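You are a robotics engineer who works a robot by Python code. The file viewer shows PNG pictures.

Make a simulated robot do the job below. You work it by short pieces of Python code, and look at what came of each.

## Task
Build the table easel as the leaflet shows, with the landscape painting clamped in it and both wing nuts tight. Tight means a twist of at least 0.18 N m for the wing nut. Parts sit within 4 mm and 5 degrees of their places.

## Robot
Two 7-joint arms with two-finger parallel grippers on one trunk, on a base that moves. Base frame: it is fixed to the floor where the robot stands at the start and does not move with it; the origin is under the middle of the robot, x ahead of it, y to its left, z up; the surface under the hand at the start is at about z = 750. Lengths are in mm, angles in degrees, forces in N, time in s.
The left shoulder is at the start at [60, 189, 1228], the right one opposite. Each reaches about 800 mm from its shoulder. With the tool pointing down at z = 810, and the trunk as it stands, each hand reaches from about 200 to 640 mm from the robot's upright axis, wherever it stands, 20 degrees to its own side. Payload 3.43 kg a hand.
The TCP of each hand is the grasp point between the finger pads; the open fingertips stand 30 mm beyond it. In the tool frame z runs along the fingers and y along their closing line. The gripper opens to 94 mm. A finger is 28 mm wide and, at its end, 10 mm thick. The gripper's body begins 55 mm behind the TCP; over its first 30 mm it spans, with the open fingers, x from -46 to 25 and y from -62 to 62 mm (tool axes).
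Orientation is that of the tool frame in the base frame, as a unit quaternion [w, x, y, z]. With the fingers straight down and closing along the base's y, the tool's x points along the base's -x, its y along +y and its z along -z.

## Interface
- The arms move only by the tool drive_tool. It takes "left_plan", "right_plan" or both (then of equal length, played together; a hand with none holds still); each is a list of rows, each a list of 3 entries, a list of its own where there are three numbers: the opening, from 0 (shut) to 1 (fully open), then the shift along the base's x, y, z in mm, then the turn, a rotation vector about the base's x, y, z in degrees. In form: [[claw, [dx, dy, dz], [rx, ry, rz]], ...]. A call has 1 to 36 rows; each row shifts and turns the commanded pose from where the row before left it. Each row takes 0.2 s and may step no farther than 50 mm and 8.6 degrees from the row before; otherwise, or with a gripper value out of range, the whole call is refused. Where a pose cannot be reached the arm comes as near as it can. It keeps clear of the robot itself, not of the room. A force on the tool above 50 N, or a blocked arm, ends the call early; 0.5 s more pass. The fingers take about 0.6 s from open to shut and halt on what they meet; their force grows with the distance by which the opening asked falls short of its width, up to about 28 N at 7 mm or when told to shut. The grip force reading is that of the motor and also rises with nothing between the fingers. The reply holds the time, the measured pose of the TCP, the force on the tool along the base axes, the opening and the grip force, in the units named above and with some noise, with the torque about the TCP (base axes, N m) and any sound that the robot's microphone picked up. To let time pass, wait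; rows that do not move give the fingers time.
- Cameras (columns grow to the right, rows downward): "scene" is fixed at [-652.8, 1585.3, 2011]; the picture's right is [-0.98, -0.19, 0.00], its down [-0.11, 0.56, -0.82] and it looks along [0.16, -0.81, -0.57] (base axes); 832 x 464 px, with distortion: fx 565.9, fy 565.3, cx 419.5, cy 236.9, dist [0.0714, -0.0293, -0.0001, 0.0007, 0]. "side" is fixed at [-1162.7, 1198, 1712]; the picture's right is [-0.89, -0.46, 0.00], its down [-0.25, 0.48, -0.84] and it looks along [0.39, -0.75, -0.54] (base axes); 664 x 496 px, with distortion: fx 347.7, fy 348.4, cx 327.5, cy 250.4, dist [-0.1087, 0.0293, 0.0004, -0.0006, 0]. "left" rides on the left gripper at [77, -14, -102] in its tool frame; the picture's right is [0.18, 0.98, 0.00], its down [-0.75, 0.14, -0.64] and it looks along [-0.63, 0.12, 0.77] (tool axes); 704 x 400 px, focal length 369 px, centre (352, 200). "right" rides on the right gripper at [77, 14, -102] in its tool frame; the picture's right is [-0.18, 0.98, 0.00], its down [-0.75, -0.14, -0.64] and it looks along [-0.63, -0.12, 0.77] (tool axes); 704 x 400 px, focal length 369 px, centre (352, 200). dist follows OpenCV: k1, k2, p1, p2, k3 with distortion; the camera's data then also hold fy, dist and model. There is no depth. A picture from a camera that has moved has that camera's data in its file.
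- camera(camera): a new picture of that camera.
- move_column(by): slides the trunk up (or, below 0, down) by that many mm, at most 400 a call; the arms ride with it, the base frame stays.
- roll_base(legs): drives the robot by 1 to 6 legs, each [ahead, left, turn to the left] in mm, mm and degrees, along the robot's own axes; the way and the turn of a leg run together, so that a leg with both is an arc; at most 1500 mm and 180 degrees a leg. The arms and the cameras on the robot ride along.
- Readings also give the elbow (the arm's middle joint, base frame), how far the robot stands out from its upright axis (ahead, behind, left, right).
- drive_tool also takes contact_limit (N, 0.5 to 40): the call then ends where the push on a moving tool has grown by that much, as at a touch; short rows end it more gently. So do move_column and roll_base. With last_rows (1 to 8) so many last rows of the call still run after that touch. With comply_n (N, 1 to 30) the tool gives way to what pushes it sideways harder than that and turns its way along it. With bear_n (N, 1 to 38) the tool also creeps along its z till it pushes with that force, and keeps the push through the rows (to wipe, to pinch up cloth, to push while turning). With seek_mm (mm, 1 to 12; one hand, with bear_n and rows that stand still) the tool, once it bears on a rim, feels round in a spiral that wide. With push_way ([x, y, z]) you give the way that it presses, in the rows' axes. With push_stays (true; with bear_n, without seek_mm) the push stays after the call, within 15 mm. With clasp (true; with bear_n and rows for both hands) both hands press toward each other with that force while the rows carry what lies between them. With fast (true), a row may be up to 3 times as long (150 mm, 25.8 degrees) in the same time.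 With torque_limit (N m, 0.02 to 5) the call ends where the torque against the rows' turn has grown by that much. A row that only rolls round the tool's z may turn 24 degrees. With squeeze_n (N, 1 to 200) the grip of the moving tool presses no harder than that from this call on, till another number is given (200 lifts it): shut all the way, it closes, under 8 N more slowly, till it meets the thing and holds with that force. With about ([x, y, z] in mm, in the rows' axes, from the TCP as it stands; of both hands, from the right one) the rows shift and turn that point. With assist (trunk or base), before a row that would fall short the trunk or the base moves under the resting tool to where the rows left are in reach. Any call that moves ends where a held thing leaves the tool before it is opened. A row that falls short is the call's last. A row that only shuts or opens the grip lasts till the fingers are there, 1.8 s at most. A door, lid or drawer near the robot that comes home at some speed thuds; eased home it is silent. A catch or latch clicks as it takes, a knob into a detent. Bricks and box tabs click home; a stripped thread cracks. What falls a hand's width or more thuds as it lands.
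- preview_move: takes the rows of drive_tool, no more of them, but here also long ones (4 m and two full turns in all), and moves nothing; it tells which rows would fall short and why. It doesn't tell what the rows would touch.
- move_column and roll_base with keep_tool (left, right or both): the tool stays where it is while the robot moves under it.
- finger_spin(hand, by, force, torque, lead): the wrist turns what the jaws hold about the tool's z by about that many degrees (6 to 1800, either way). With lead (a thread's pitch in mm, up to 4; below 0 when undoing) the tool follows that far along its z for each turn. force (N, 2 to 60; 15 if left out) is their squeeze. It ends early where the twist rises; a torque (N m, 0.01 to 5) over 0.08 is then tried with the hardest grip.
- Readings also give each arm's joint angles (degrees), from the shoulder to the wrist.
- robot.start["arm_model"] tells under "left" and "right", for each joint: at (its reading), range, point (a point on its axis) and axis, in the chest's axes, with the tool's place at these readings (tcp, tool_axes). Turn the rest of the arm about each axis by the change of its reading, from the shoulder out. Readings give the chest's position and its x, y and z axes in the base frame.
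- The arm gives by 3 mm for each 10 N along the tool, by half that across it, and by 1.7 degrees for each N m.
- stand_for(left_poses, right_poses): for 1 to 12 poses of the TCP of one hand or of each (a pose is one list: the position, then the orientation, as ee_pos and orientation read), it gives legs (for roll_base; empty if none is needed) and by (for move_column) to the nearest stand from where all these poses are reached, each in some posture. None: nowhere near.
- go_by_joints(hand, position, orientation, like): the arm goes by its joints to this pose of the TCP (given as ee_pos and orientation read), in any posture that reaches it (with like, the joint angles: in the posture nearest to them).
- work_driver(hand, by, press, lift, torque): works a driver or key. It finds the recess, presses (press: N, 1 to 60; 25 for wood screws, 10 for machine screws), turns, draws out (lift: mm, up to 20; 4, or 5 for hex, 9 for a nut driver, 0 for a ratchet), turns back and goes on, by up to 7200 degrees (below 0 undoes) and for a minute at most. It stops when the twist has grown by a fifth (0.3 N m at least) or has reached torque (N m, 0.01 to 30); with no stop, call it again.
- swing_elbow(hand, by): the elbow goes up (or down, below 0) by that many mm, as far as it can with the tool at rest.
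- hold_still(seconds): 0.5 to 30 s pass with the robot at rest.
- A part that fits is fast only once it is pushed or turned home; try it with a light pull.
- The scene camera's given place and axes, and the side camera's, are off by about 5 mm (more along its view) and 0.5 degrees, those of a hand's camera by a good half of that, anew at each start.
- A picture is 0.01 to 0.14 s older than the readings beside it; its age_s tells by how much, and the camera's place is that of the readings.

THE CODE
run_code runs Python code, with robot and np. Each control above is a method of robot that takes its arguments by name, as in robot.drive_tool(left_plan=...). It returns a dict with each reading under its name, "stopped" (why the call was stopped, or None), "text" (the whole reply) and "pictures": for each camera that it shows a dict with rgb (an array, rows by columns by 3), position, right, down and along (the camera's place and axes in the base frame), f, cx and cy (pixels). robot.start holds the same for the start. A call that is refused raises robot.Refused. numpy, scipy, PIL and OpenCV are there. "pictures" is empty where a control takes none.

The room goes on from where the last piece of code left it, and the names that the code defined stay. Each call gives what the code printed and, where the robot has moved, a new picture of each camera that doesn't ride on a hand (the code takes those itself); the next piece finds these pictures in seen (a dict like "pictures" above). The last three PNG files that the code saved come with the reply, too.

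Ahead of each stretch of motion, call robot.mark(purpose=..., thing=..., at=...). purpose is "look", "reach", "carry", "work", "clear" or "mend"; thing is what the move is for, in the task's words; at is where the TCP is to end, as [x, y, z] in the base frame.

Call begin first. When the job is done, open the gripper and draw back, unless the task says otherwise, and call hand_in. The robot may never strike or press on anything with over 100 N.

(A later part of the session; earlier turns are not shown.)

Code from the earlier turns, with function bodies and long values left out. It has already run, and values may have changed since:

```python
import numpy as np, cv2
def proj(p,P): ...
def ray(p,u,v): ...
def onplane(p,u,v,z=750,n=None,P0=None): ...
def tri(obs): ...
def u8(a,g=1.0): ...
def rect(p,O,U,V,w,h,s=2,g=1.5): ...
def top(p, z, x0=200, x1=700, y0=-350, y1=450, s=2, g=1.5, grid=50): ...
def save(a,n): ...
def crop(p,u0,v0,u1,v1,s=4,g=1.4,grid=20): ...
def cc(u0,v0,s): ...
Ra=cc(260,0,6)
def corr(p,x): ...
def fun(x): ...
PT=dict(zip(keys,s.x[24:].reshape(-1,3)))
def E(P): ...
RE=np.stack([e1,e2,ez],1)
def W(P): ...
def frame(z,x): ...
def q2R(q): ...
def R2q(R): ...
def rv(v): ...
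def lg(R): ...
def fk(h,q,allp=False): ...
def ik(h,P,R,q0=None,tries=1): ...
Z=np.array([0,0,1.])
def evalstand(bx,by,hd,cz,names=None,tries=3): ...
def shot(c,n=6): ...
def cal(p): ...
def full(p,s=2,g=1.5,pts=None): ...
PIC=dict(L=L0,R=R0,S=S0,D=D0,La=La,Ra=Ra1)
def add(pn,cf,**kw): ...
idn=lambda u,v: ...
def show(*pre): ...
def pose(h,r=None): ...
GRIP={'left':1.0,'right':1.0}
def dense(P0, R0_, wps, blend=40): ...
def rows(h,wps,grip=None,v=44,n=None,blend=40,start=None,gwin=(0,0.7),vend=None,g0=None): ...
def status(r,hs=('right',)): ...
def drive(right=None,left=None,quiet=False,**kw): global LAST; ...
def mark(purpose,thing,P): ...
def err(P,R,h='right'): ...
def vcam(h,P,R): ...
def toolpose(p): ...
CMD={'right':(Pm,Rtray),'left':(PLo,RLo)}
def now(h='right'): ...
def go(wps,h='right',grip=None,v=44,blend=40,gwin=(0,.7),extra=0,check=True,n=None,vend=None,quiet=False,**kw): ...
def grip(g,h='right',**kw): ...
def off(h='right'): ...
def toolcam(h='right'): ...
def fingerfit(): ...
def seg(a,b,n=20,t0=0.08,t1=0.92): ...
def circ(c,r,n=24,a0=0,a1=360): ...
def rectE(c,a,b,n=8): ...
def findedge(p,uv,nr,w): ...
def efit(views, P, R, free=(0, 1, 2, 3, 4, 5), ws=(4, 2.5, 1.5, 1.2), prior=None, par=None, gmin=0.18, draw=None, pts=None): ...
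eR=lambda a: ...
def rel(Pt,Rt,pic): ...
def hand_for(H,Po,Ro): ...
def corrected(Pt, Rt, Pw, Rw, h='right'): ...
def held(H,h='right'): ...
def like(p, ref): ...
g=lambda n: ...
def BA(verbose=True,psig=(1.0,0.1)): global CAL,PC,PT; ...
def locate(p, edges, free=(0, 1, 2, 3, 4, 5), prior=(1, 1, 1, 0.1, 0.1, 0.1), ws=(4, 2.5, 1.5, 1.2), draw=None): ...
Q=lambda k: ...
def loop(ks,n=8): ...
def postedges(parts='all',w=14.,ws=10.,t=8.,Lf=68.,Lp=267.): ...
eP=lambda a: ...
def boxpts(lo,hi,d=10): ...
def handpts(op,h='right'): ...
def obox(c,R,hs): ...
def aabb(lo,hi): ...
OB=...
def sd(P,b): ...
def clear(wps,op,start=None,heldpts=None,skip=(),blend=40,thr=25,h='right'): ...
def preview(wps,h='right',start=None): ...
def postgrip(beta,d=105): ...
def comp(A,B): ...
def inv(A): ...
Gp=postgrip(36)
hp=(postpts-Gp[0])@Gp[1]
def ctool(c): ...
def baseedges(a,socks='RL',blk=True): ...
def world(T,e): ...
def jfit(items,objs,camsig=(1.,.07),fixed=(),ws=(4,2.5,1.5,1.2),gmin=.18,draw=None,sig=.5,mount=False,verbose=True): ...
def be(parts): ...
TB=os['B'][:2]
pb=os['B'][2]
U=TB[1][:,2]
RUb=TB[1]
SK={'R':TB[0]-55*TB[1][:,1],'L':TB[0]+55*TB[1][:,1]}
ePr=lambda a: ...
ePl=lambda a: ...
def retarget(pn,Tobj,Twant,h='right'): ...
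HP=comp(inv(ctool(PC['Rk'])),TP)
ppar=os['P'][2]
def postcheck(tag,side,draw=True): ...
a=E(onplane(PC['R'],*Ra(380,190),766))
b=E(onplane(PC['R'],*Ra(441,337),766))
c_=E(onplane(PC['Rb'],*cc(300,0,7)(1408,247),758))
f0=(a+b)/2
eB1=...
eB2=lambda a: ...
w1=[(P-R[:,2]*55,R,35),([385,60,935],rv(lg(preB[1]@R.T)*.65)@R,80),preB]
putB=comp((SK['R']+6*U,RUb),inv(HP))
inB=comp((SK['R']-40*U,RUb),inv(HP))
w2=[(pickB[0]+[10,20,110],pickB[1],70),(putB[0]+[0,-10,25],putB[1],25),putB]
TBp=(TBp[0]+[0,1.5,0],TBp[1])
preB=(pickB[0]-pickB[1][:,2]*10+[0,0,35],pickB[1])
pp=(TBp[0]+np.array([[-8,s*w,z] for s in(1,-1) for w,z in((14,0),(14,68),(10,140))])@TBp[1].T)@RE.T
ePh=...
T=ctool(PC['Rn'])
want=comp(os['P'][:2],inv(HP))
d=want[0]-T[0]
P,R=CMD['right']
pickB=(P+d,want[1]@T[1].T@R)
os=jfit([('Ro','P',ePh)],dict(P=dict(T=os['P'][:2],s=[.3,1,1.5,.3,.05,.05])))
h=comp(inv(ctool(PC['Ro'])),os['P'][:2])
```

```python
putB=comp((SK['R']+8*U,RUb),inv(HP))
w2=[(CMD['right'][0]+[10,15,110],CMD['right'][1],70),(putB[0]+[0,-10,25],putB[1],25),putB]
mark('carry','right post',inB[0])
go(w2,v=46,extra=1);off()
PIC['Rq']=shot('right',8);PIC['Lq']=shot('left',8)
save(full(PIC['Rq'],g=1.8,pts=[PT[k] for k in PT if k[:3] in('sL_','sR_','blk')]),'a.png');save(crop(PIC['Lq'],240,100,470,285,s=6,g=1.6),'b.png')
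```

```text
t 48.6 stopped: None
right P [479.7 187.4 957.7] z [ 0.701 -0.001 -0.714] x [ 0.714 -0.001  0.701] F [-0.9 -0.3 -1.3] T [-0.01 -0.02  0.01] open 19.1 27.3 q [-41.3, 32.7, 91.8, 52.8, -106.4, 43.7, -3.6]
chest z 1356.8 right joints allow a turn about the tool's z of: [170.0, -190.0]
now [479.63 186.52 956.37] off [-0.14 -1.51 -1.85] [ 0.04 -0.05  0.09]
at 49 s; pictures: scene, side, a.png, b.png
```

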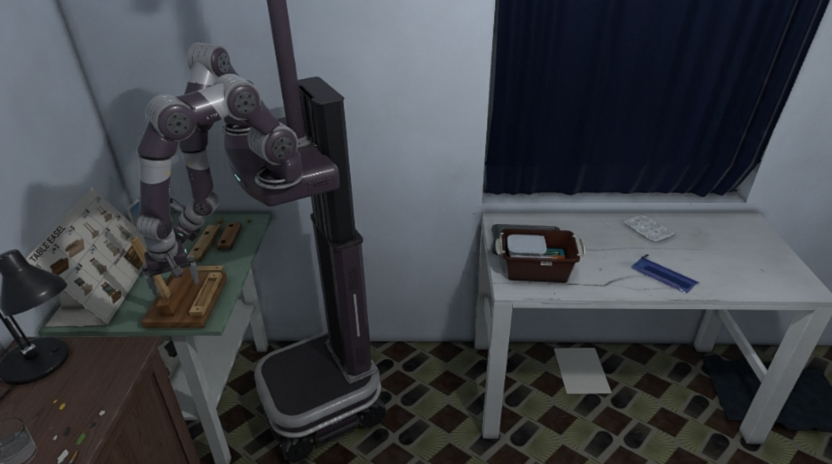

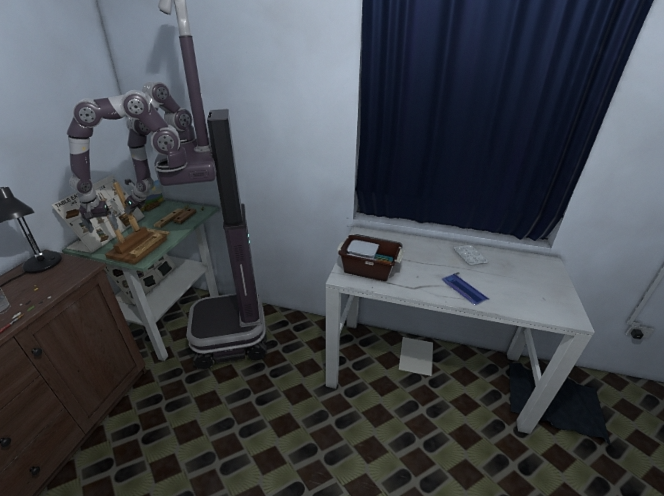

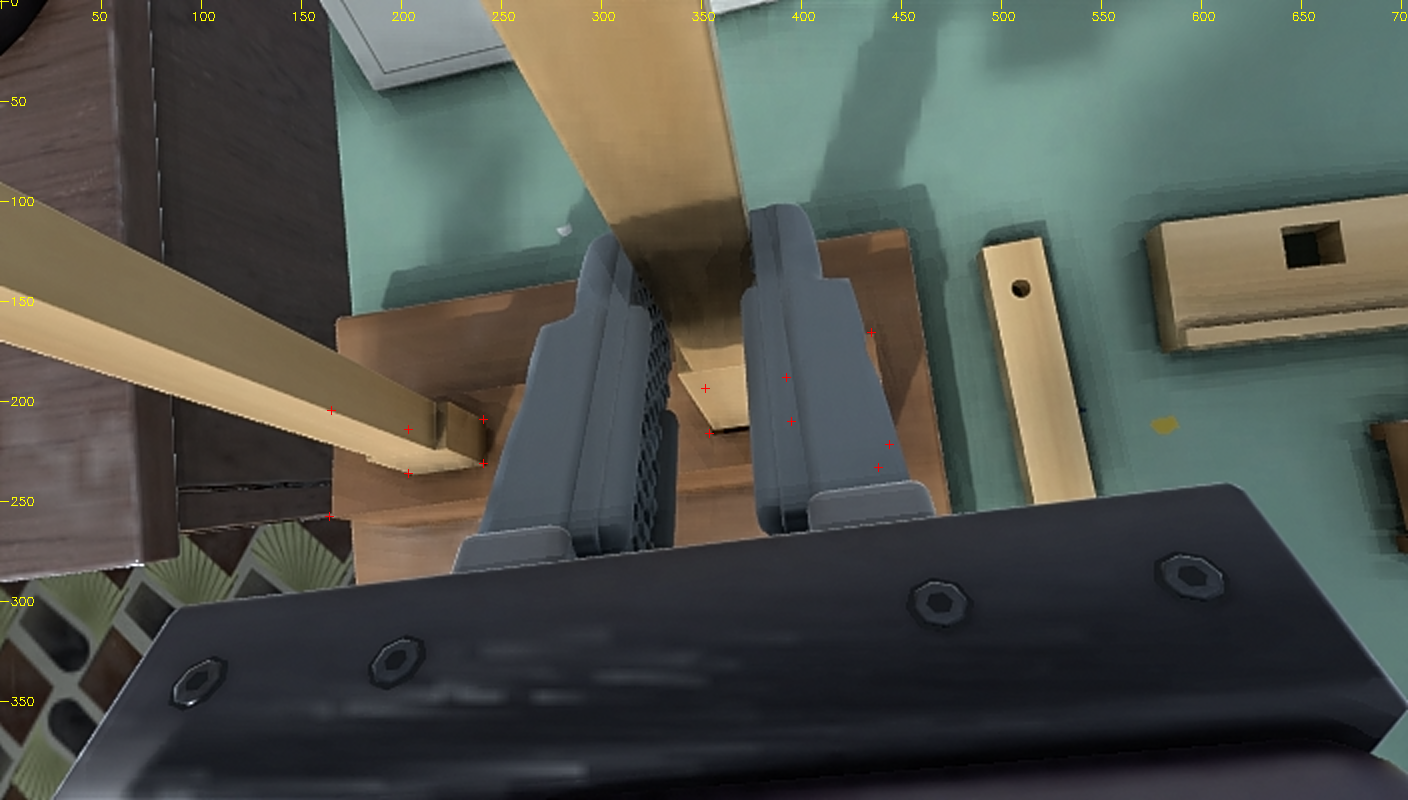

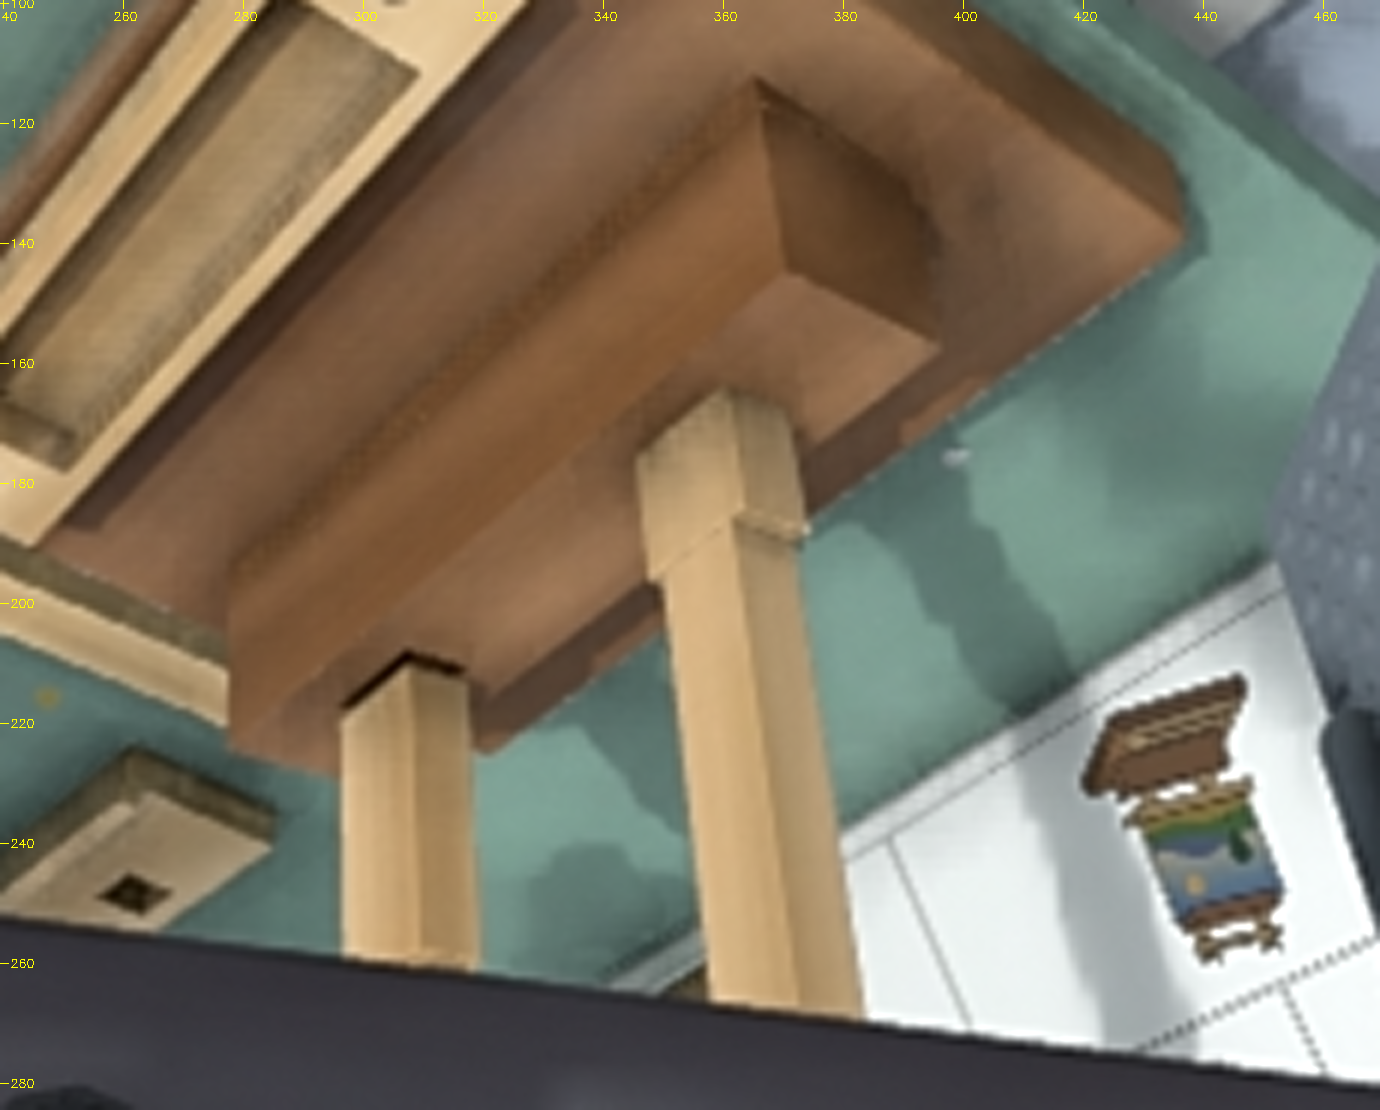

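```python
def pe(parts):
    def fn(a):
        hx,hy=a[0]/2,a[1]/2;e=[]
        for t in parts.split():
            s0,s1=map(float,t[1:].split(':'));n=max(4,int((s1-s0)/9))
            e.append({'b':seg([hx,s0,0],[hx,s1,0],n),'f':seg([-hx,s0,0],[-hx,s1,0],n),'r':seg([s0,-hy,0],[s1,-hy,0],n),'l':seg([s0,hy,0],[s1,hy,0],n)}[t[0]])
        return np.vstack(e)
    return fn
os=jfit([('Rk','Pl',pe('b-125:20 r55:95 r-40:-5')),('Rb','Pl',pe('b-125:125 l-95:-5 l55:95 f20:125')),('L','Pl',pe('b-125:125 r0:95 l-10:0')),('Lk','Pl',pe('b20:125'))],dict(Pl=dict(T=(np.array([457,242.5,780.]),rv([0,0,-.23])),s=[2,2,1,.05,.05,.05],par=[191,250],ps=[2,2])),fixed=('Rk','Rb','L','Lk'))
TPl=os['Pl'][:2];ppl=os['Pl'][2];print(TPl[0],ppl)
FIX=lambda T,par=(),:dict(T=T,s=[1e-3]*6,par=list(par),ps=[1e-3]*len(par))
sRf=lambda a:np.vstack([seg([-a[0]/2,-55-14,0],[-a[0]/2,-55+14,0],8),seg([-8,-55+a[1]/2,0],[8,-55+a[1]/2,0],6)])
def postcheck2(r,l):
    jfit([(r,'Pl',pe('b-125:-75 b30:125 r-20:95 l60:95')),(r,'B',lambda a:seg([-8,55-14,0],[8,55-14,0],6)),(l,'B',be('f-100:100 eL vfL vbL vfR')),(l,'B',sRf)],dict(B=FIX(TB,pb),Pl=FIX(TPl,ppl)))
    ePl2=lambda a:ePl(a)[:-10]
    os=jfit([(r,'P',ePr),(l,'P',ePl2)],dict(P=dict(T=comp(ctool(PC[r]),HP),s=[1.5,.7,2.5,.2,.6,.2],par=ppar,ps=[1e-3]*3)),fixed=(r,l),draw=[r,l])
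    T=os['P'][:2];d=comp(inv(TB),T);print('foot in base',d[0].round(2),lg(d[1]).round(2));return T
TP=postcheck2('Rq','Lq')
```

```text
med [('Rk', 'Pl', 22, 0.25), ('Rb', 'Pl', 52, 0.19), ('L', 'Pl', 41, 0.2), ('Lk', 'Pl', 11, 0.66)]
  Pl [ 1.28  0.34 -1.58  0.02  0.01 -0.03 -2.64  0.6 ] sd [0.14 0.16 0.34 0.05 0.05 0.04 0.37 0.43]
[458.27887922 242.83747552 778.41520905] [188.35869653 250.59743649]
med [('Rq', 'Pl', 28, 0.12), ('Rq', 'B', 6, 0.36), ('Lq', 'B', 55, 0.15), ('Lq', 'B', 14, 0.18)]
  Rq [-0.85 -0.62 -0.76  0.02 -0.02  0.02]
  Lq [-0.51  0.27 -0.09 -0.01 -0.02 -0.  ]
med [('Rq', 'P', 47, 0.1), ('Lq', 'P', 53, 0.2)]
  P [-0.26 -0.23 -3.93 -0.14  0.39 -0.1  -0.   -0.   -0.  ] sd [0.12 0.1  0.26 0.07 0.14 0.19 0.   0.   0.  ]
foot in base [  0.59 -55.89   3.27] [-0.1   0.33 -0.01]
at 49 s; pictures: e0.png, e1.png
```

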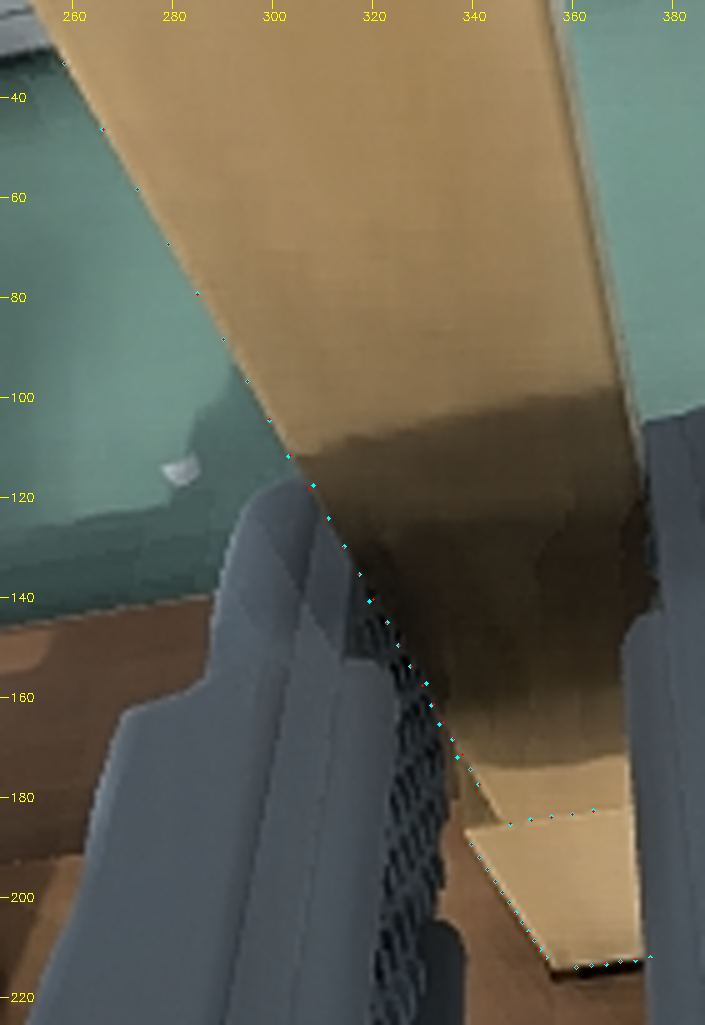

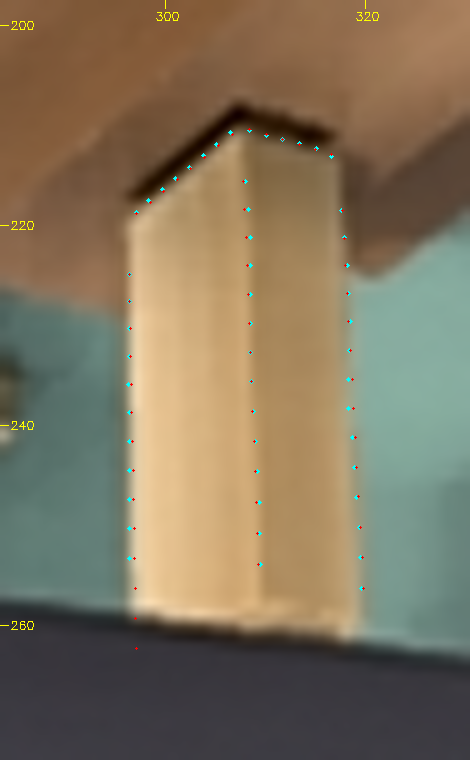

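```python
Pn,Rn=retarget('Rq',TP,(SK['R']+3.0*U,RUb@rv([0,.1,0])));Pstart=pose('right')[0]
pl=rows('right',[(Pn,Rn)],start=CMD['right'],n=1)+rows('right',[(Pn-49*U,Rn)],start=(Pn,Rn),v=5)
mark('work','right post',Pn-42*U)
r=drive(right=pl,contact_limit=10)
def resync(h='right'):
    a,b=pose(h),now(h);CMD[h]=((2*a[0]+b[0])/3,CMD[h][1])
CMD['right']=(Pn,Rn);resync()
print('went',(Pstart-pose('right')[0])@U)
PIC['Rr']=shot('right',6);PIC['Lr']=shot('left',6)
save(crop(PIC['Lr'],240,100,470,285,s=6,g=1.6),'b.png');save(full(PIC['Rr'],g=1.8),'a.png')
```

```text
t 51.7 stopped: stopped in row 13 (right hand): the force on the tool changed by as much as was asked; the commanded pose now lies on the row's line, as far along as the tool got
right P [472.1 188.7 914.4] z [ 0.704  0.002 -0.71 ] x [ 0.71  -0.002  0.704] F [ 0.4 -0.7 -1.5] T [ 0.04 -0.07 -0.03] open 19.1 28.4 q [-43.3, 48.6, 82.7, 50.4, -109.0, 45.3, 2.8]
chest z 1357.7 right joints allow a turn about the tool's z of: [170.0, -190.0] stopped in row 13 (right hand): the force on the tool changed by as much as was asked; the commanded pose now lies on the row's line, as far along as the tool got
went 43.96079064639157
at 52 s; pictures: scene, side, b.png, a.png
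```

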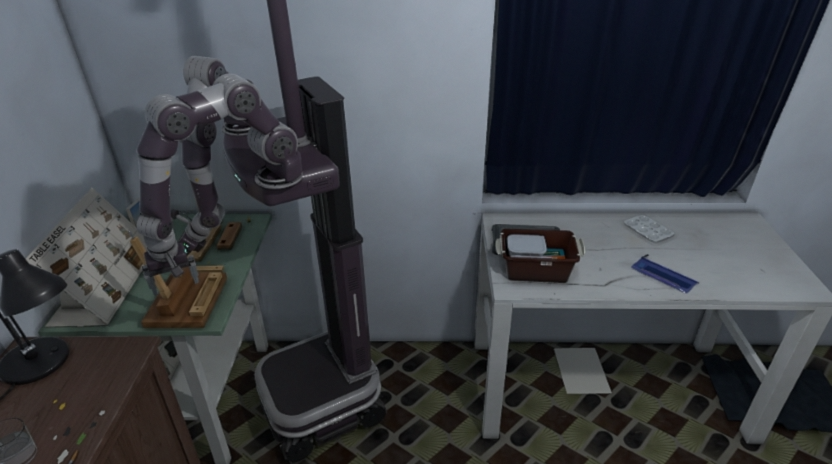

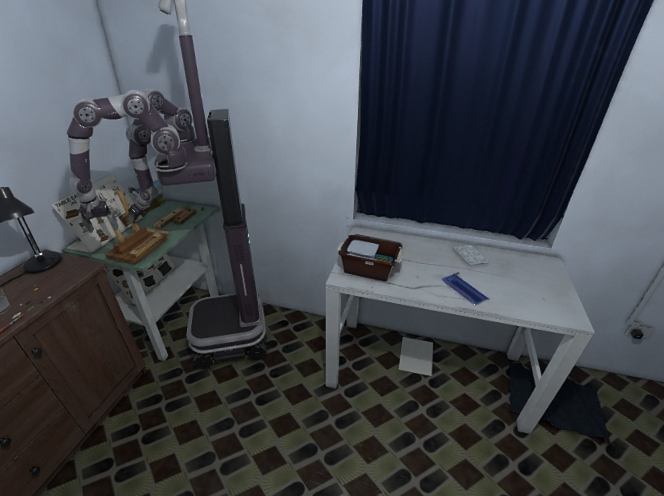

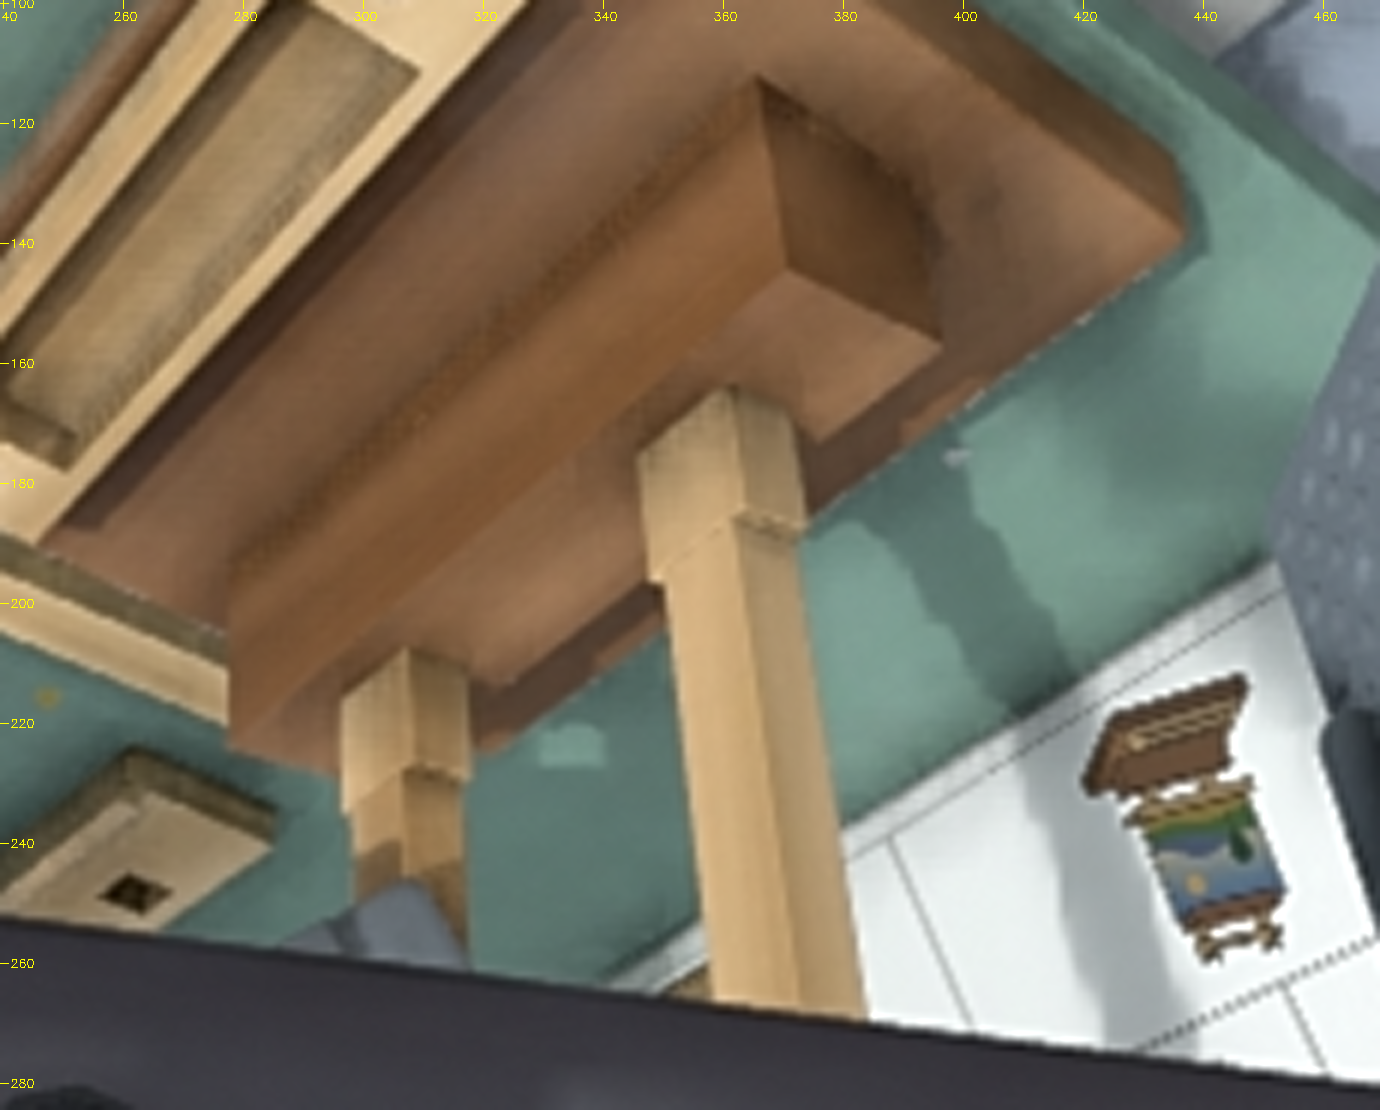

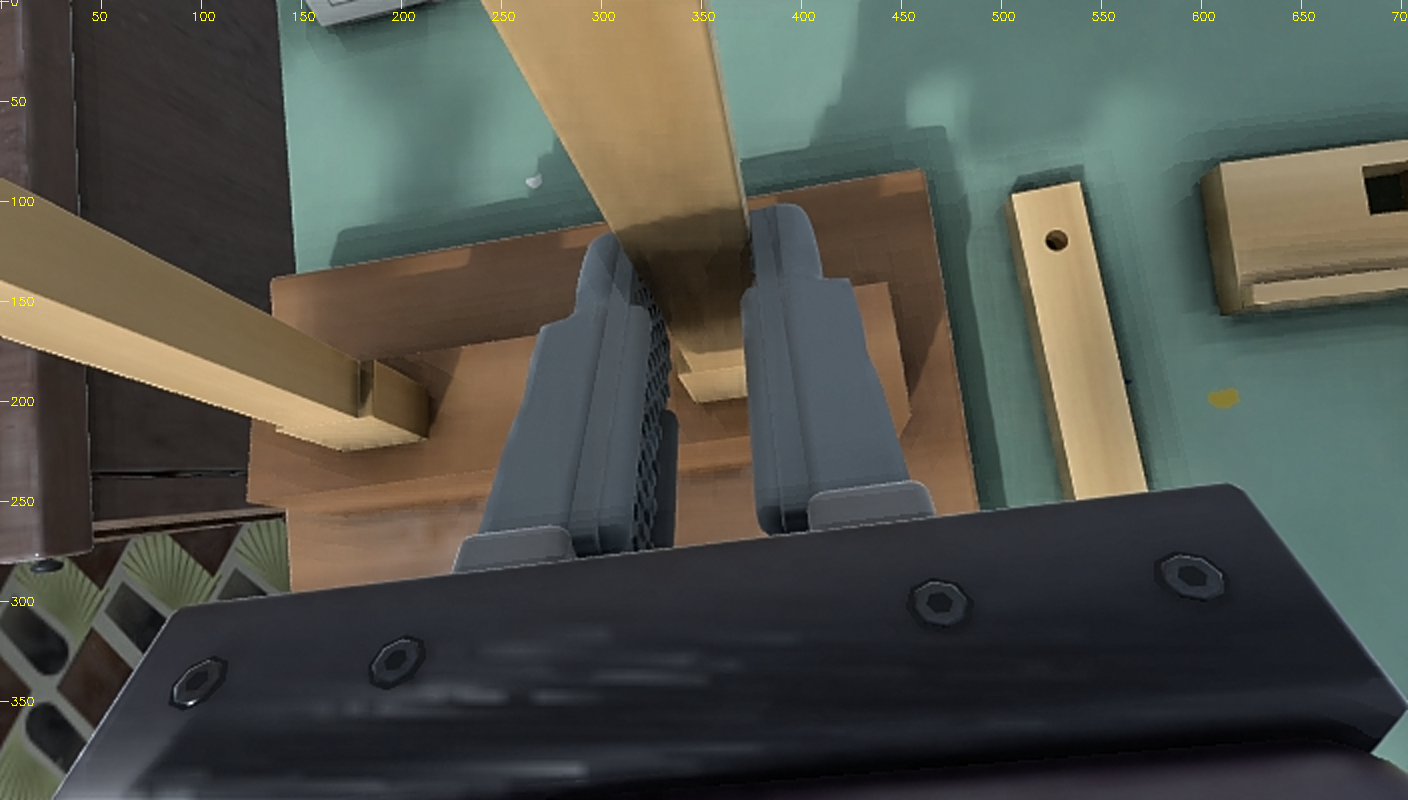

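```python
def standing(z0,z1,sh=True):
    def fn(a):
        e=[seg([-8,-10,z0],[-8,-10,z1],10),seg([8,10,z0],[8,10,z1],10),seg([-8,-14,40],[-8,-14,68],6),seg([8,14,42],[8,14,68],6)]
        if sh: e+=[seg([-8,14,68],[8,14,68],6),seg([-8,-14,68],[-8,-10,68],2)]
        return np.vstack(e)
    return fn
jfit([('Lr','B',be('f-100:100 eL vfL vbL vfR')),('Rr','Pl',pe('b-125:-75 b30:125 r-20:95 l60:95'))],dict(B=FIX(TB,pb),Pl=FIX(TPl,ppl)),verbose=False)
ePLr=np.vstack([seg([-8,10,72],[-8,10,170],14),seg([8,-10,72],[8,-10,170],14),seg([-8,-10,72],[-8,-10,170],14),seg([-8,-14,68],[8,-14,68],6),seg([-8,-10,68],[8,-10,68],6)])
os=jfit([('Lr','PL',standing(72,140)),('Lr','PR',standing(70,85)),('Rr','PL',ePLr)],{k:dict(T=(SK[k[1]]-38.5*U,RUb),s=[.3,.3,3,.5,.5,.3]) for k in('PL','PR')},fixed=('Lr','Rr'),draw=['Lr'])
for k in('PL','PR'): d=comp(inv(TB),os[k][:2]);print(k,d[0].round(2),lg(d[1]).round(2))
# ledge frame: origin between the holes on the top face. a: hole x,y, back, front, half length, lip height, lip width, thickness
def le(parts):
    def fn(a):
        hx,hy,xb,xf,hl,lh,lw,t=a;e=[]
        for s in parts.split():
            k,_,rg=s.partition('=');y0,y1=(map(float,rg.split(':')) if rg else (-hl,hl));n=max(4,min(20,int((y1-y0)/8)))
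            if k in('hR','hL'): e.append(rectE([0,-55 if k=='hR' else 55,0],hx,hy,6))
            if k=='back': e.append(seg([xb,y0,0],[xb,y1,0],n))
            if k=='backb': e.append(seg([xb,y0,-t],[xb,y1,-t],n))
            if k=='lipf': e.append(seg([xf,y0,lh],[xf,y1,lh],n))
            if k=='lipb': e.append(seg([xf+lw,y0,lh],[xf+lw,y1,lh],n))
            if k=='bot': e.append(seg([xf,y0,-t],[xf,y1,-t],n))
            if k in('eR','eL'): y=-hl if k=='eR' else hl;e.append(seg([xf+lw,y,0],[xb,y,0],8))
            if k in('bR','bL'): y=-hl if k=='bR' else hl;e.append(seg([xf,y,-t],[xb,y,-t],8))
        return np.vstack(e)
    return fn
its=[('L','Le',le('hR hL back=-110:80 lipf lipb eR eL')),('R','Le',le('hR back=-110:30 lipf=-110:30 eR')),('Rr','Le',le('back=50:110 lipf=55:110 lipb=55:110 eL bL')),('Rq','Le',le('hL back=30:110 lipf=30:110 eL bL')),('Rn','Le',le('hR eR lipf=-110:-10 bot=-110:-10 back=-110:-50')),('Lr','Le',le('hL eL back=45:110'))]
os=jfit(its,dict(Le=dict(T=(np.array([520.5,-94.5,764.]),rv([0,0,-2.3])),s=[2,2,.5,.05,.05,.5],par=[17,21.2,14.5,-35,110,6,6,14],ps=[.5,.5,1,1,1,1,1,.5])),fixed=('L','R','Rr','Rq','Lr'),draw=['L','Rn'])
TLe=os['Le'][:2];ple=os['Le'][2];print(TLe[0],lg(TLe[1]),ple.round(2))
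```

```text
med [('Lr', 'PL', 40, 0.15), ('Lr', 'PR', 40, 0.13), ('Rr', 'PL', 48, 0.24)]
  PL [-0.33  0.1  -0.64  0.13  0.45  0.02] sd [0.18 0.21 0.21 0.14 0.1  0.21]
  PR [-0.03 -0.04 -0.51  0.16 -0.13  0.07] sd [0.27 0.29 0.51 0.42 0.33 0.29]
PL [ -0.33  55.1  -39.14] [0.13 0.45 0.02]
PR [-3.000e-02 -5.504e+01 -3.901e+01] [ 0.16 -0.13  0.07]
med [('L', 'Le', 124, 0.2), ('R', 'Le', 66, 0.15), ('Rr', 'Le', 33, 0.33), ('Rq', 'Le', 60, 0.14), ('Rn', 'Le', 63, 0.13), ('Lr', 'Le', 40, 0.19)]
  Rn [-0.23  0.21  0.86 -0.   -0.    0.  ]
  Le [-0.76  0.45 -0.17  0.04  0.   -0.03 -0.23 -0.27  1.56 -1.06 -0.19  1.14
  0.79 -0.45] sd [0.11 0.13 0.19 0.04 0.05 0.05 0.15 0.16 0.11 0.13 0.1  0.18 0.13 0.2 ]
[519.76026749 -94.01958113 763.83407152] [ 4.30610438e-02  1.39925766e-03 -2.33484491e+00] [ 16.77  20.93  16.06 -36.06 109.81   7.14   6.79  13.55]
at 52 s; pictures: e0.png, e1.png
```

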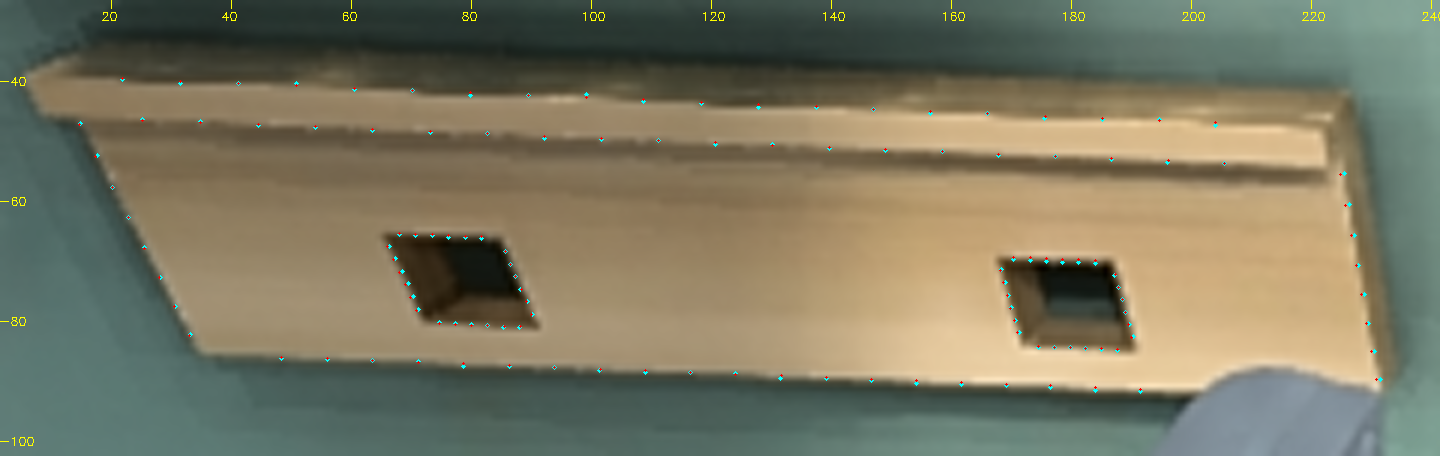

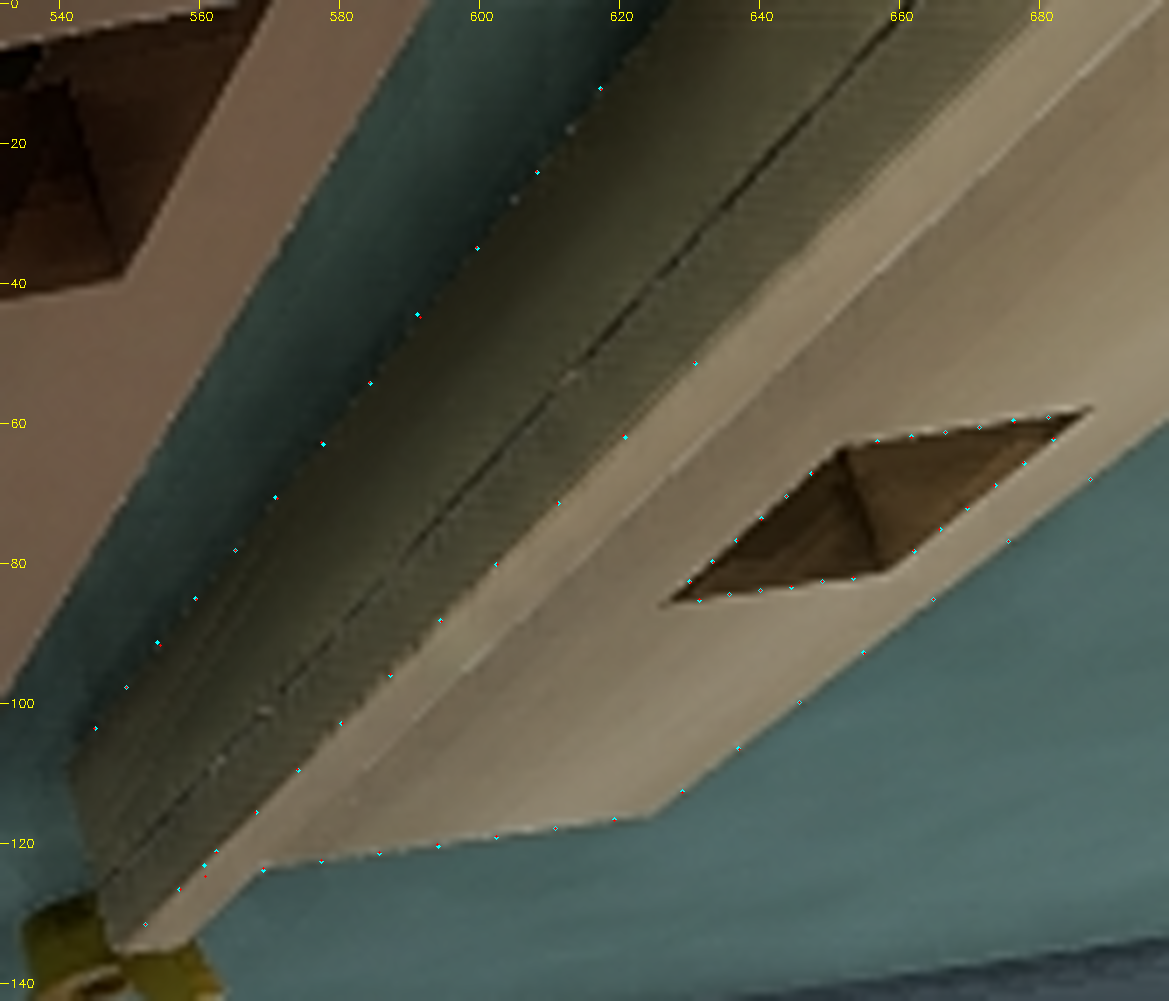

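```python
OB['postR']=obox(SK['R']+127*U,RUb,[8,12,127]);OB['nut1']=aabb([372,-275,750],[396,-235,772]);OB['nut2']=aabb([486,-268,750],[510,-228,772])
print('table edge',[E(onplane(PC['Rn'],u,v,750)) for u,v in((335,185),(480,163),(690,136))])
def ledgegrip(y,t=30):
    t=np.radians(t);R=frame([0,np.sin(t),-np.cos(t)],[0,-1,0]);G=np.array([-10,y,-14+2.3+14*np.sin(t)]);return G-30*R[:,2],R
g1=comp(TLe,ledgegrip(-45));TLe2=(TLe[0]+TLe[1][:,1]*33,TLe[1]);g1b=comp(TLe2,ledgegrip(-45));g2=comp(TLe2,ledgegrip(-80))
pre1=(g1[0]+[0,0,42],g1[1])
P,R=CMD['right']
w1=[(P-R[:,2]*55,R,35),([450,20,945],rv(lg(pre1[1]@R.T)*.6)@R,80),pre1]
clear(w1,61);clear([g1],61,start=pre1);clear([g2],61,start=g1b,skip=('ledge',))
print('direct end grip:');clear([comp(TLe,ledgegrip(-80))],61,start=g1,skip=('ledge',))
GL=ledgegrip(-80);lp=(boxpts([-36,-110,-14],[16,110,7])-GL[0])@GL[1]
ZT=229.5
top_=comp(comp(TB,(np.array([0,0,ZT+25+8+14]),np.eye(3))),GL);bot_=comp(comp(TB,(np.array([0,0,29+14]),np.eye(3))),GL)
w2=[(g2[0]+[0,15,120],g2[1],80),(np.array([520,-40,1105]),top_[1],90),(top_[0]+[2,-15,14],top_[1],15),top_]
az=np.radians(-41);tl=np.radians(32);hd=np.array([np.cos(az),np.sin(az),0]);RL2=frame(-Z*np.cos(tl)+hd*np.sin(tl),-hd);PL2=np.array([335,375,1150.])
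v=vcam('left',PL2,RL2);print(E(v['position']),proj(v,[W(TB[0]+RUb@np.array(q)) for q in[(0,55,229),(0,-55,229),(0,55,290),(0,-55,290),(-36,110,270),(-36,-110,270),(0,55,43),(0,-55,43),(-20,100,0)]]).round(0).tolist())
old=CMD['left'];CMD['left']=(PL2,RL2)
clear(w2,52,start=g2,heldpts=lp,skip=('ledge',));clear([bot_],60,start=top_,skip=('ledge',));CMD['left']=old
preview(w1+[g1,g1b,g2]+w2+[bot_]);preview([(PL2,RL2)],'left')
```

```text
table edge [array([ 311.8, -308.6,  750. ]), array([ 456.3, -304.7,  750. ]), array([ 648.7, -314.3,  750. ])]
clearance {'fingers-postR': (17.4, 0.0), 'body-wall': (6.3, 0.99), 'cam-wall': (16.7, 0.99), 'fingers-ledge': (24.5, 0.99)}
clearance {'fingers-ledge': (4.3, 0.89), 'body-wall': (6.3, 0.0), 'cam-wall': (16.7, 0.0), 'fingers-clamp': (7.1, 0.89), 'fingers-table': (2.1, 0.89)}
clearance {'fingers-table': (2.1, 0.88), 'fingers-clamp': (7.0, 0.75), 'body-wall': (4.3, 0.75), 'cam-wall': (14.7, 0.75)}
direct end grip:
clearance {'fingers-table': (2.1, 0.88), 'fingers-clamp': (6.3, 0.88), 'body-wall': (-28.6, 0.88), 'cam-wall': (-18.3, 0.75)}
[ 234.8  443.3 1195.3] [[398.0, 167.0], [307.0, 180.0], [398.0, 231.0], [305.0, 235.0], [443.0, 198.0], [245.0, 216.0], [396.0, -7.0], [312.0, 28.0], [430.0, -78.0]]
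clearance {'fingers-table': (2.1, 0.0), 'fingers-clamp': (10.4, 0.0), 'body-wall': (4.3, 0.0), 'cam-wall': (14.7, 0.0), 'held-table': (-0.2, 0.0), 'held-bar': (6.9, 0.02), 'held-postR': (-6.2, 0.64), 'held-postL': (8.5, 0.99), 'fingers-postR': (23.4, 0.99)}
clearance {'fingers-postR': (12.0, 0.12), 'body-postR': (15.7, 0.98)}
right hand would fall short: row 2, 3, 4, 5, 6, 7, 8, 9, 10, 11 (row 2: joint 3, 5 at its end (1 is at the shoulder); short by 44.0 mm and 17.0 degrees; another posture of the arm reaches the last pose; with assist the robot looks for a place from which the rows are in reach)
every row is in reach
at 52 s; pictures: scene, side
```

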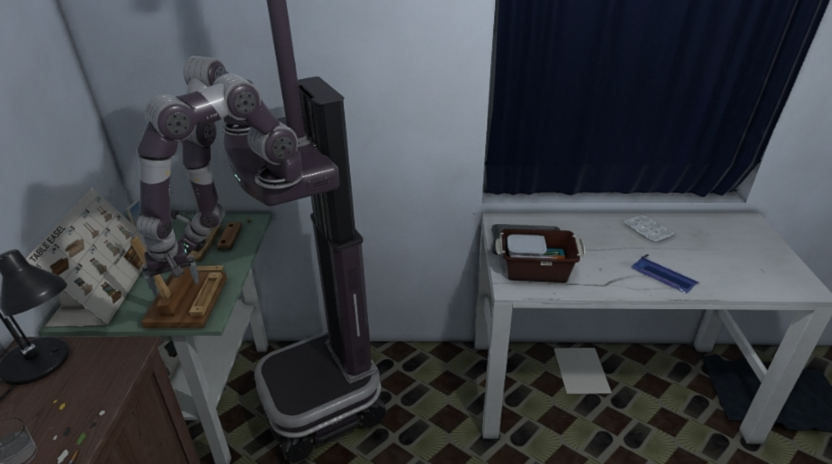

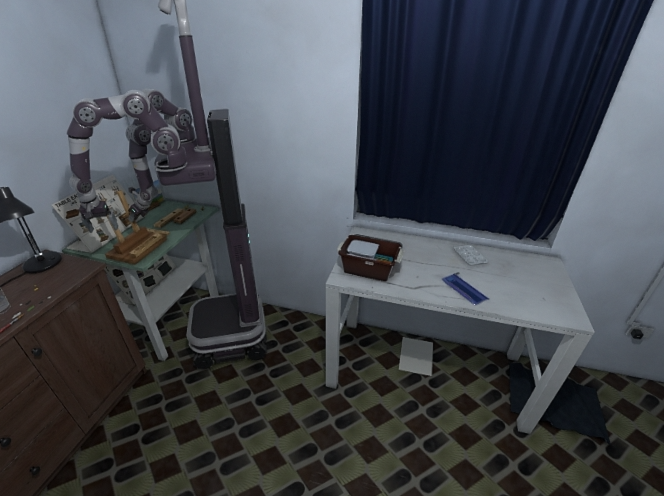

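```python
def ptxt(wps,h='right',start=None,fine=False):
    if fine: pl=rows(h,wps,start=start or CMD[h],v=48)
    else:
        P,R=start or CMD[h];pl=[]
        for w in wps: pl.append([GRIP[h],(RE@(np.array(w[0])-P)).tolist(),(RE@lg(w[1]@R.T)).tolist()]);P,R=np.array(w[0]),w[1]
    return robot.preview_move(**{h+'_plan':pl})['text']
g1=comp(TLe,ledgegrip(-74,0));pre1=(g1[0]+[0,0,42],g1[1])
TLe2=(np.array([606,-12,764.]),np.eye(3));g1b=comp(TLe2,ledgegrip(-74,0));g2=comp(TLe2,GL)
rest=[g1,((g1[0]+g1b[0])/2+[0,0,35],g1[1]),g1b,g2,(g2[0]+[-10,0,140],g2[1]),(np.array([525,-60,1105]),top_[1]),top_,bot_]
P,R=CMD['right'];back=(P-R[:,2]*55,R,35)
for mid,fr in [([450,40,945],.6),([480,60,950],.4),([520,40,950],.5),([540,20,950],.8),([450,70,960],.9),([500,0,930],.3),([470,60,1000],.6)]:
    w=[back,(np.array(mid,float),rv(lg(pre1[1]@R.T)*fr)@R,80),pre1]
    print(mid,fr,ptxt(w+rest)[:150],'|',ptxt(w,fine=True)[:100])
```

```text
[450, 40, 945] 0.6 every row is in reach | every row is in reach
[480, 60, 950] 0.4 every row is in reach | every row is in reach
[520, 40, 950] 0.5 every row is in reach | every row is in reach
[540, 20, 950] 0.8 every row is in reach | every row is in reach
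[450, 70, 960] 0.9 every row is in reach | every row is in reach
[500, 0, 930] 0.3 every row is in reach | every row is in reach
[470, 60, 1000] 0.6 every row is in reach | every row is in reach
at 52 s; pictures: scene, side
```

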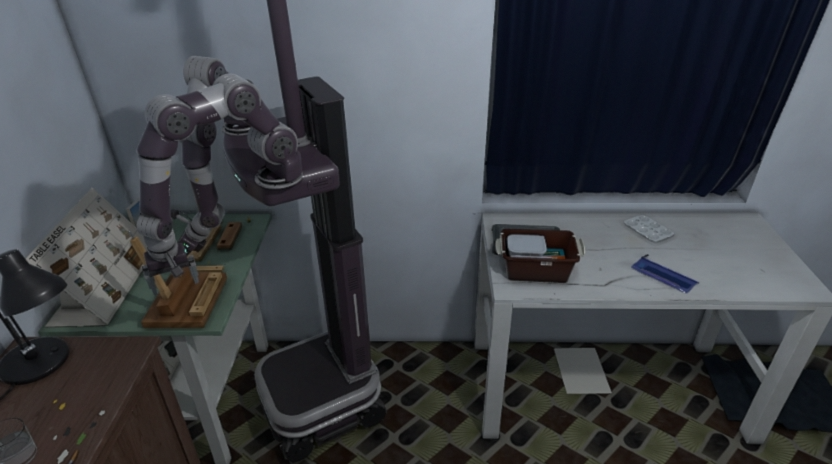

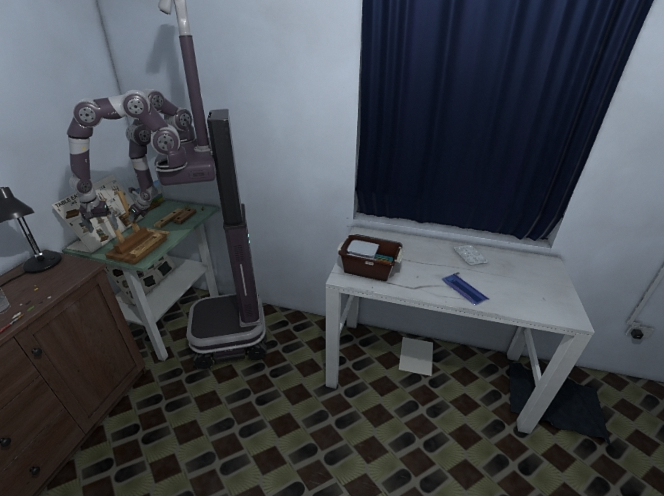

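```python
w1=[back,(np.array([470,30,945.]),rv(lg(pre1[1]@R.T)*.5)@R,80),pre1]
clear(w1,61);clear([g1],61,start=pre1)
mark('clear','right post',back[0])
grip(42/94,quiet=True)
pr=rows('right',w1,grip=62/94,start=CMD['right'],v=46,gwin=(.3,.8));pl=rows('left',[(PL2,RL2)],start=CMD['left'],n=len(pr))
t=robot.preview_move(left_plan=pl,right_plan=pr)['text'];print(len(pr),t)
if 'every row' in t:
    mark('reach','ledge',g1[0]);drive(pr,pl);CMD['right']=pre1;CMD['left']=(PL2,RL2);off()
    PIC['Rs']=shot('right',8);PIC['Ls']=shot('left',12)
    save(full(PIC['Rs'],g=1.9,pts=[W(TLe[0]+TLe[1]@np.array([sx*8.4,sy*55+sz*10.5,0])) for sx in(1,-1) for sy in(1,-1) for sz in(1,-1)]),'a.png');save(full(PIC['Ls'],g=1.6,pts=[W(TB[0]+RUb@np.array([0,s*55,z])) for s in(1,-1) for z in(229.5,254.5)]),'b.png')
```

```text
clearance {'fingers-postR': (11.2, 0.24), 'fingers-ledge': (24.5, 0.99)}
clearance {'fingers-ledge': (4.3, 0.56), 'fingers-clamp': (10.7, 0.89), 'fingers-table': (2.1, 0.89)}
16 every row is in reach
t 56.6 stopped: None
right P [ 506.9 -167.   825.4] z [ 0.     0.003 -1.   ] x [-0.043 -0.999 -0.003] F [0.4 0.5 0.3] T [-0.01 -0.04  0.02] open 61.9 0.0 q [55.7, 60.6, 67.2, 51.8, -162.7, -0.4, 49.1]
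left P [ 333.1  376.  1152.1] z [ 0.402 -0.35  -0.846] x [-0.637  0.557 -0.533] F [-0.2 -0.2  0.8] T [0.   0.   0.01] open 93.9 0.1 q [12.5, -8.0, 61.8, 107.9, 68.5, 34.6, -146.7]
chest z 1348.2 left joints allow a turn about the tool's z of: [30.0, -350.0] right joints allow a turn about the tool's z of: [360.0, -220.0]
now [ 505.95 -167.52  825.53] off [-0.81  0.05  1.45] [ 0.05  0.08 -0.06]
at 57 s; pictures: scene, side, a.png, b.png
```

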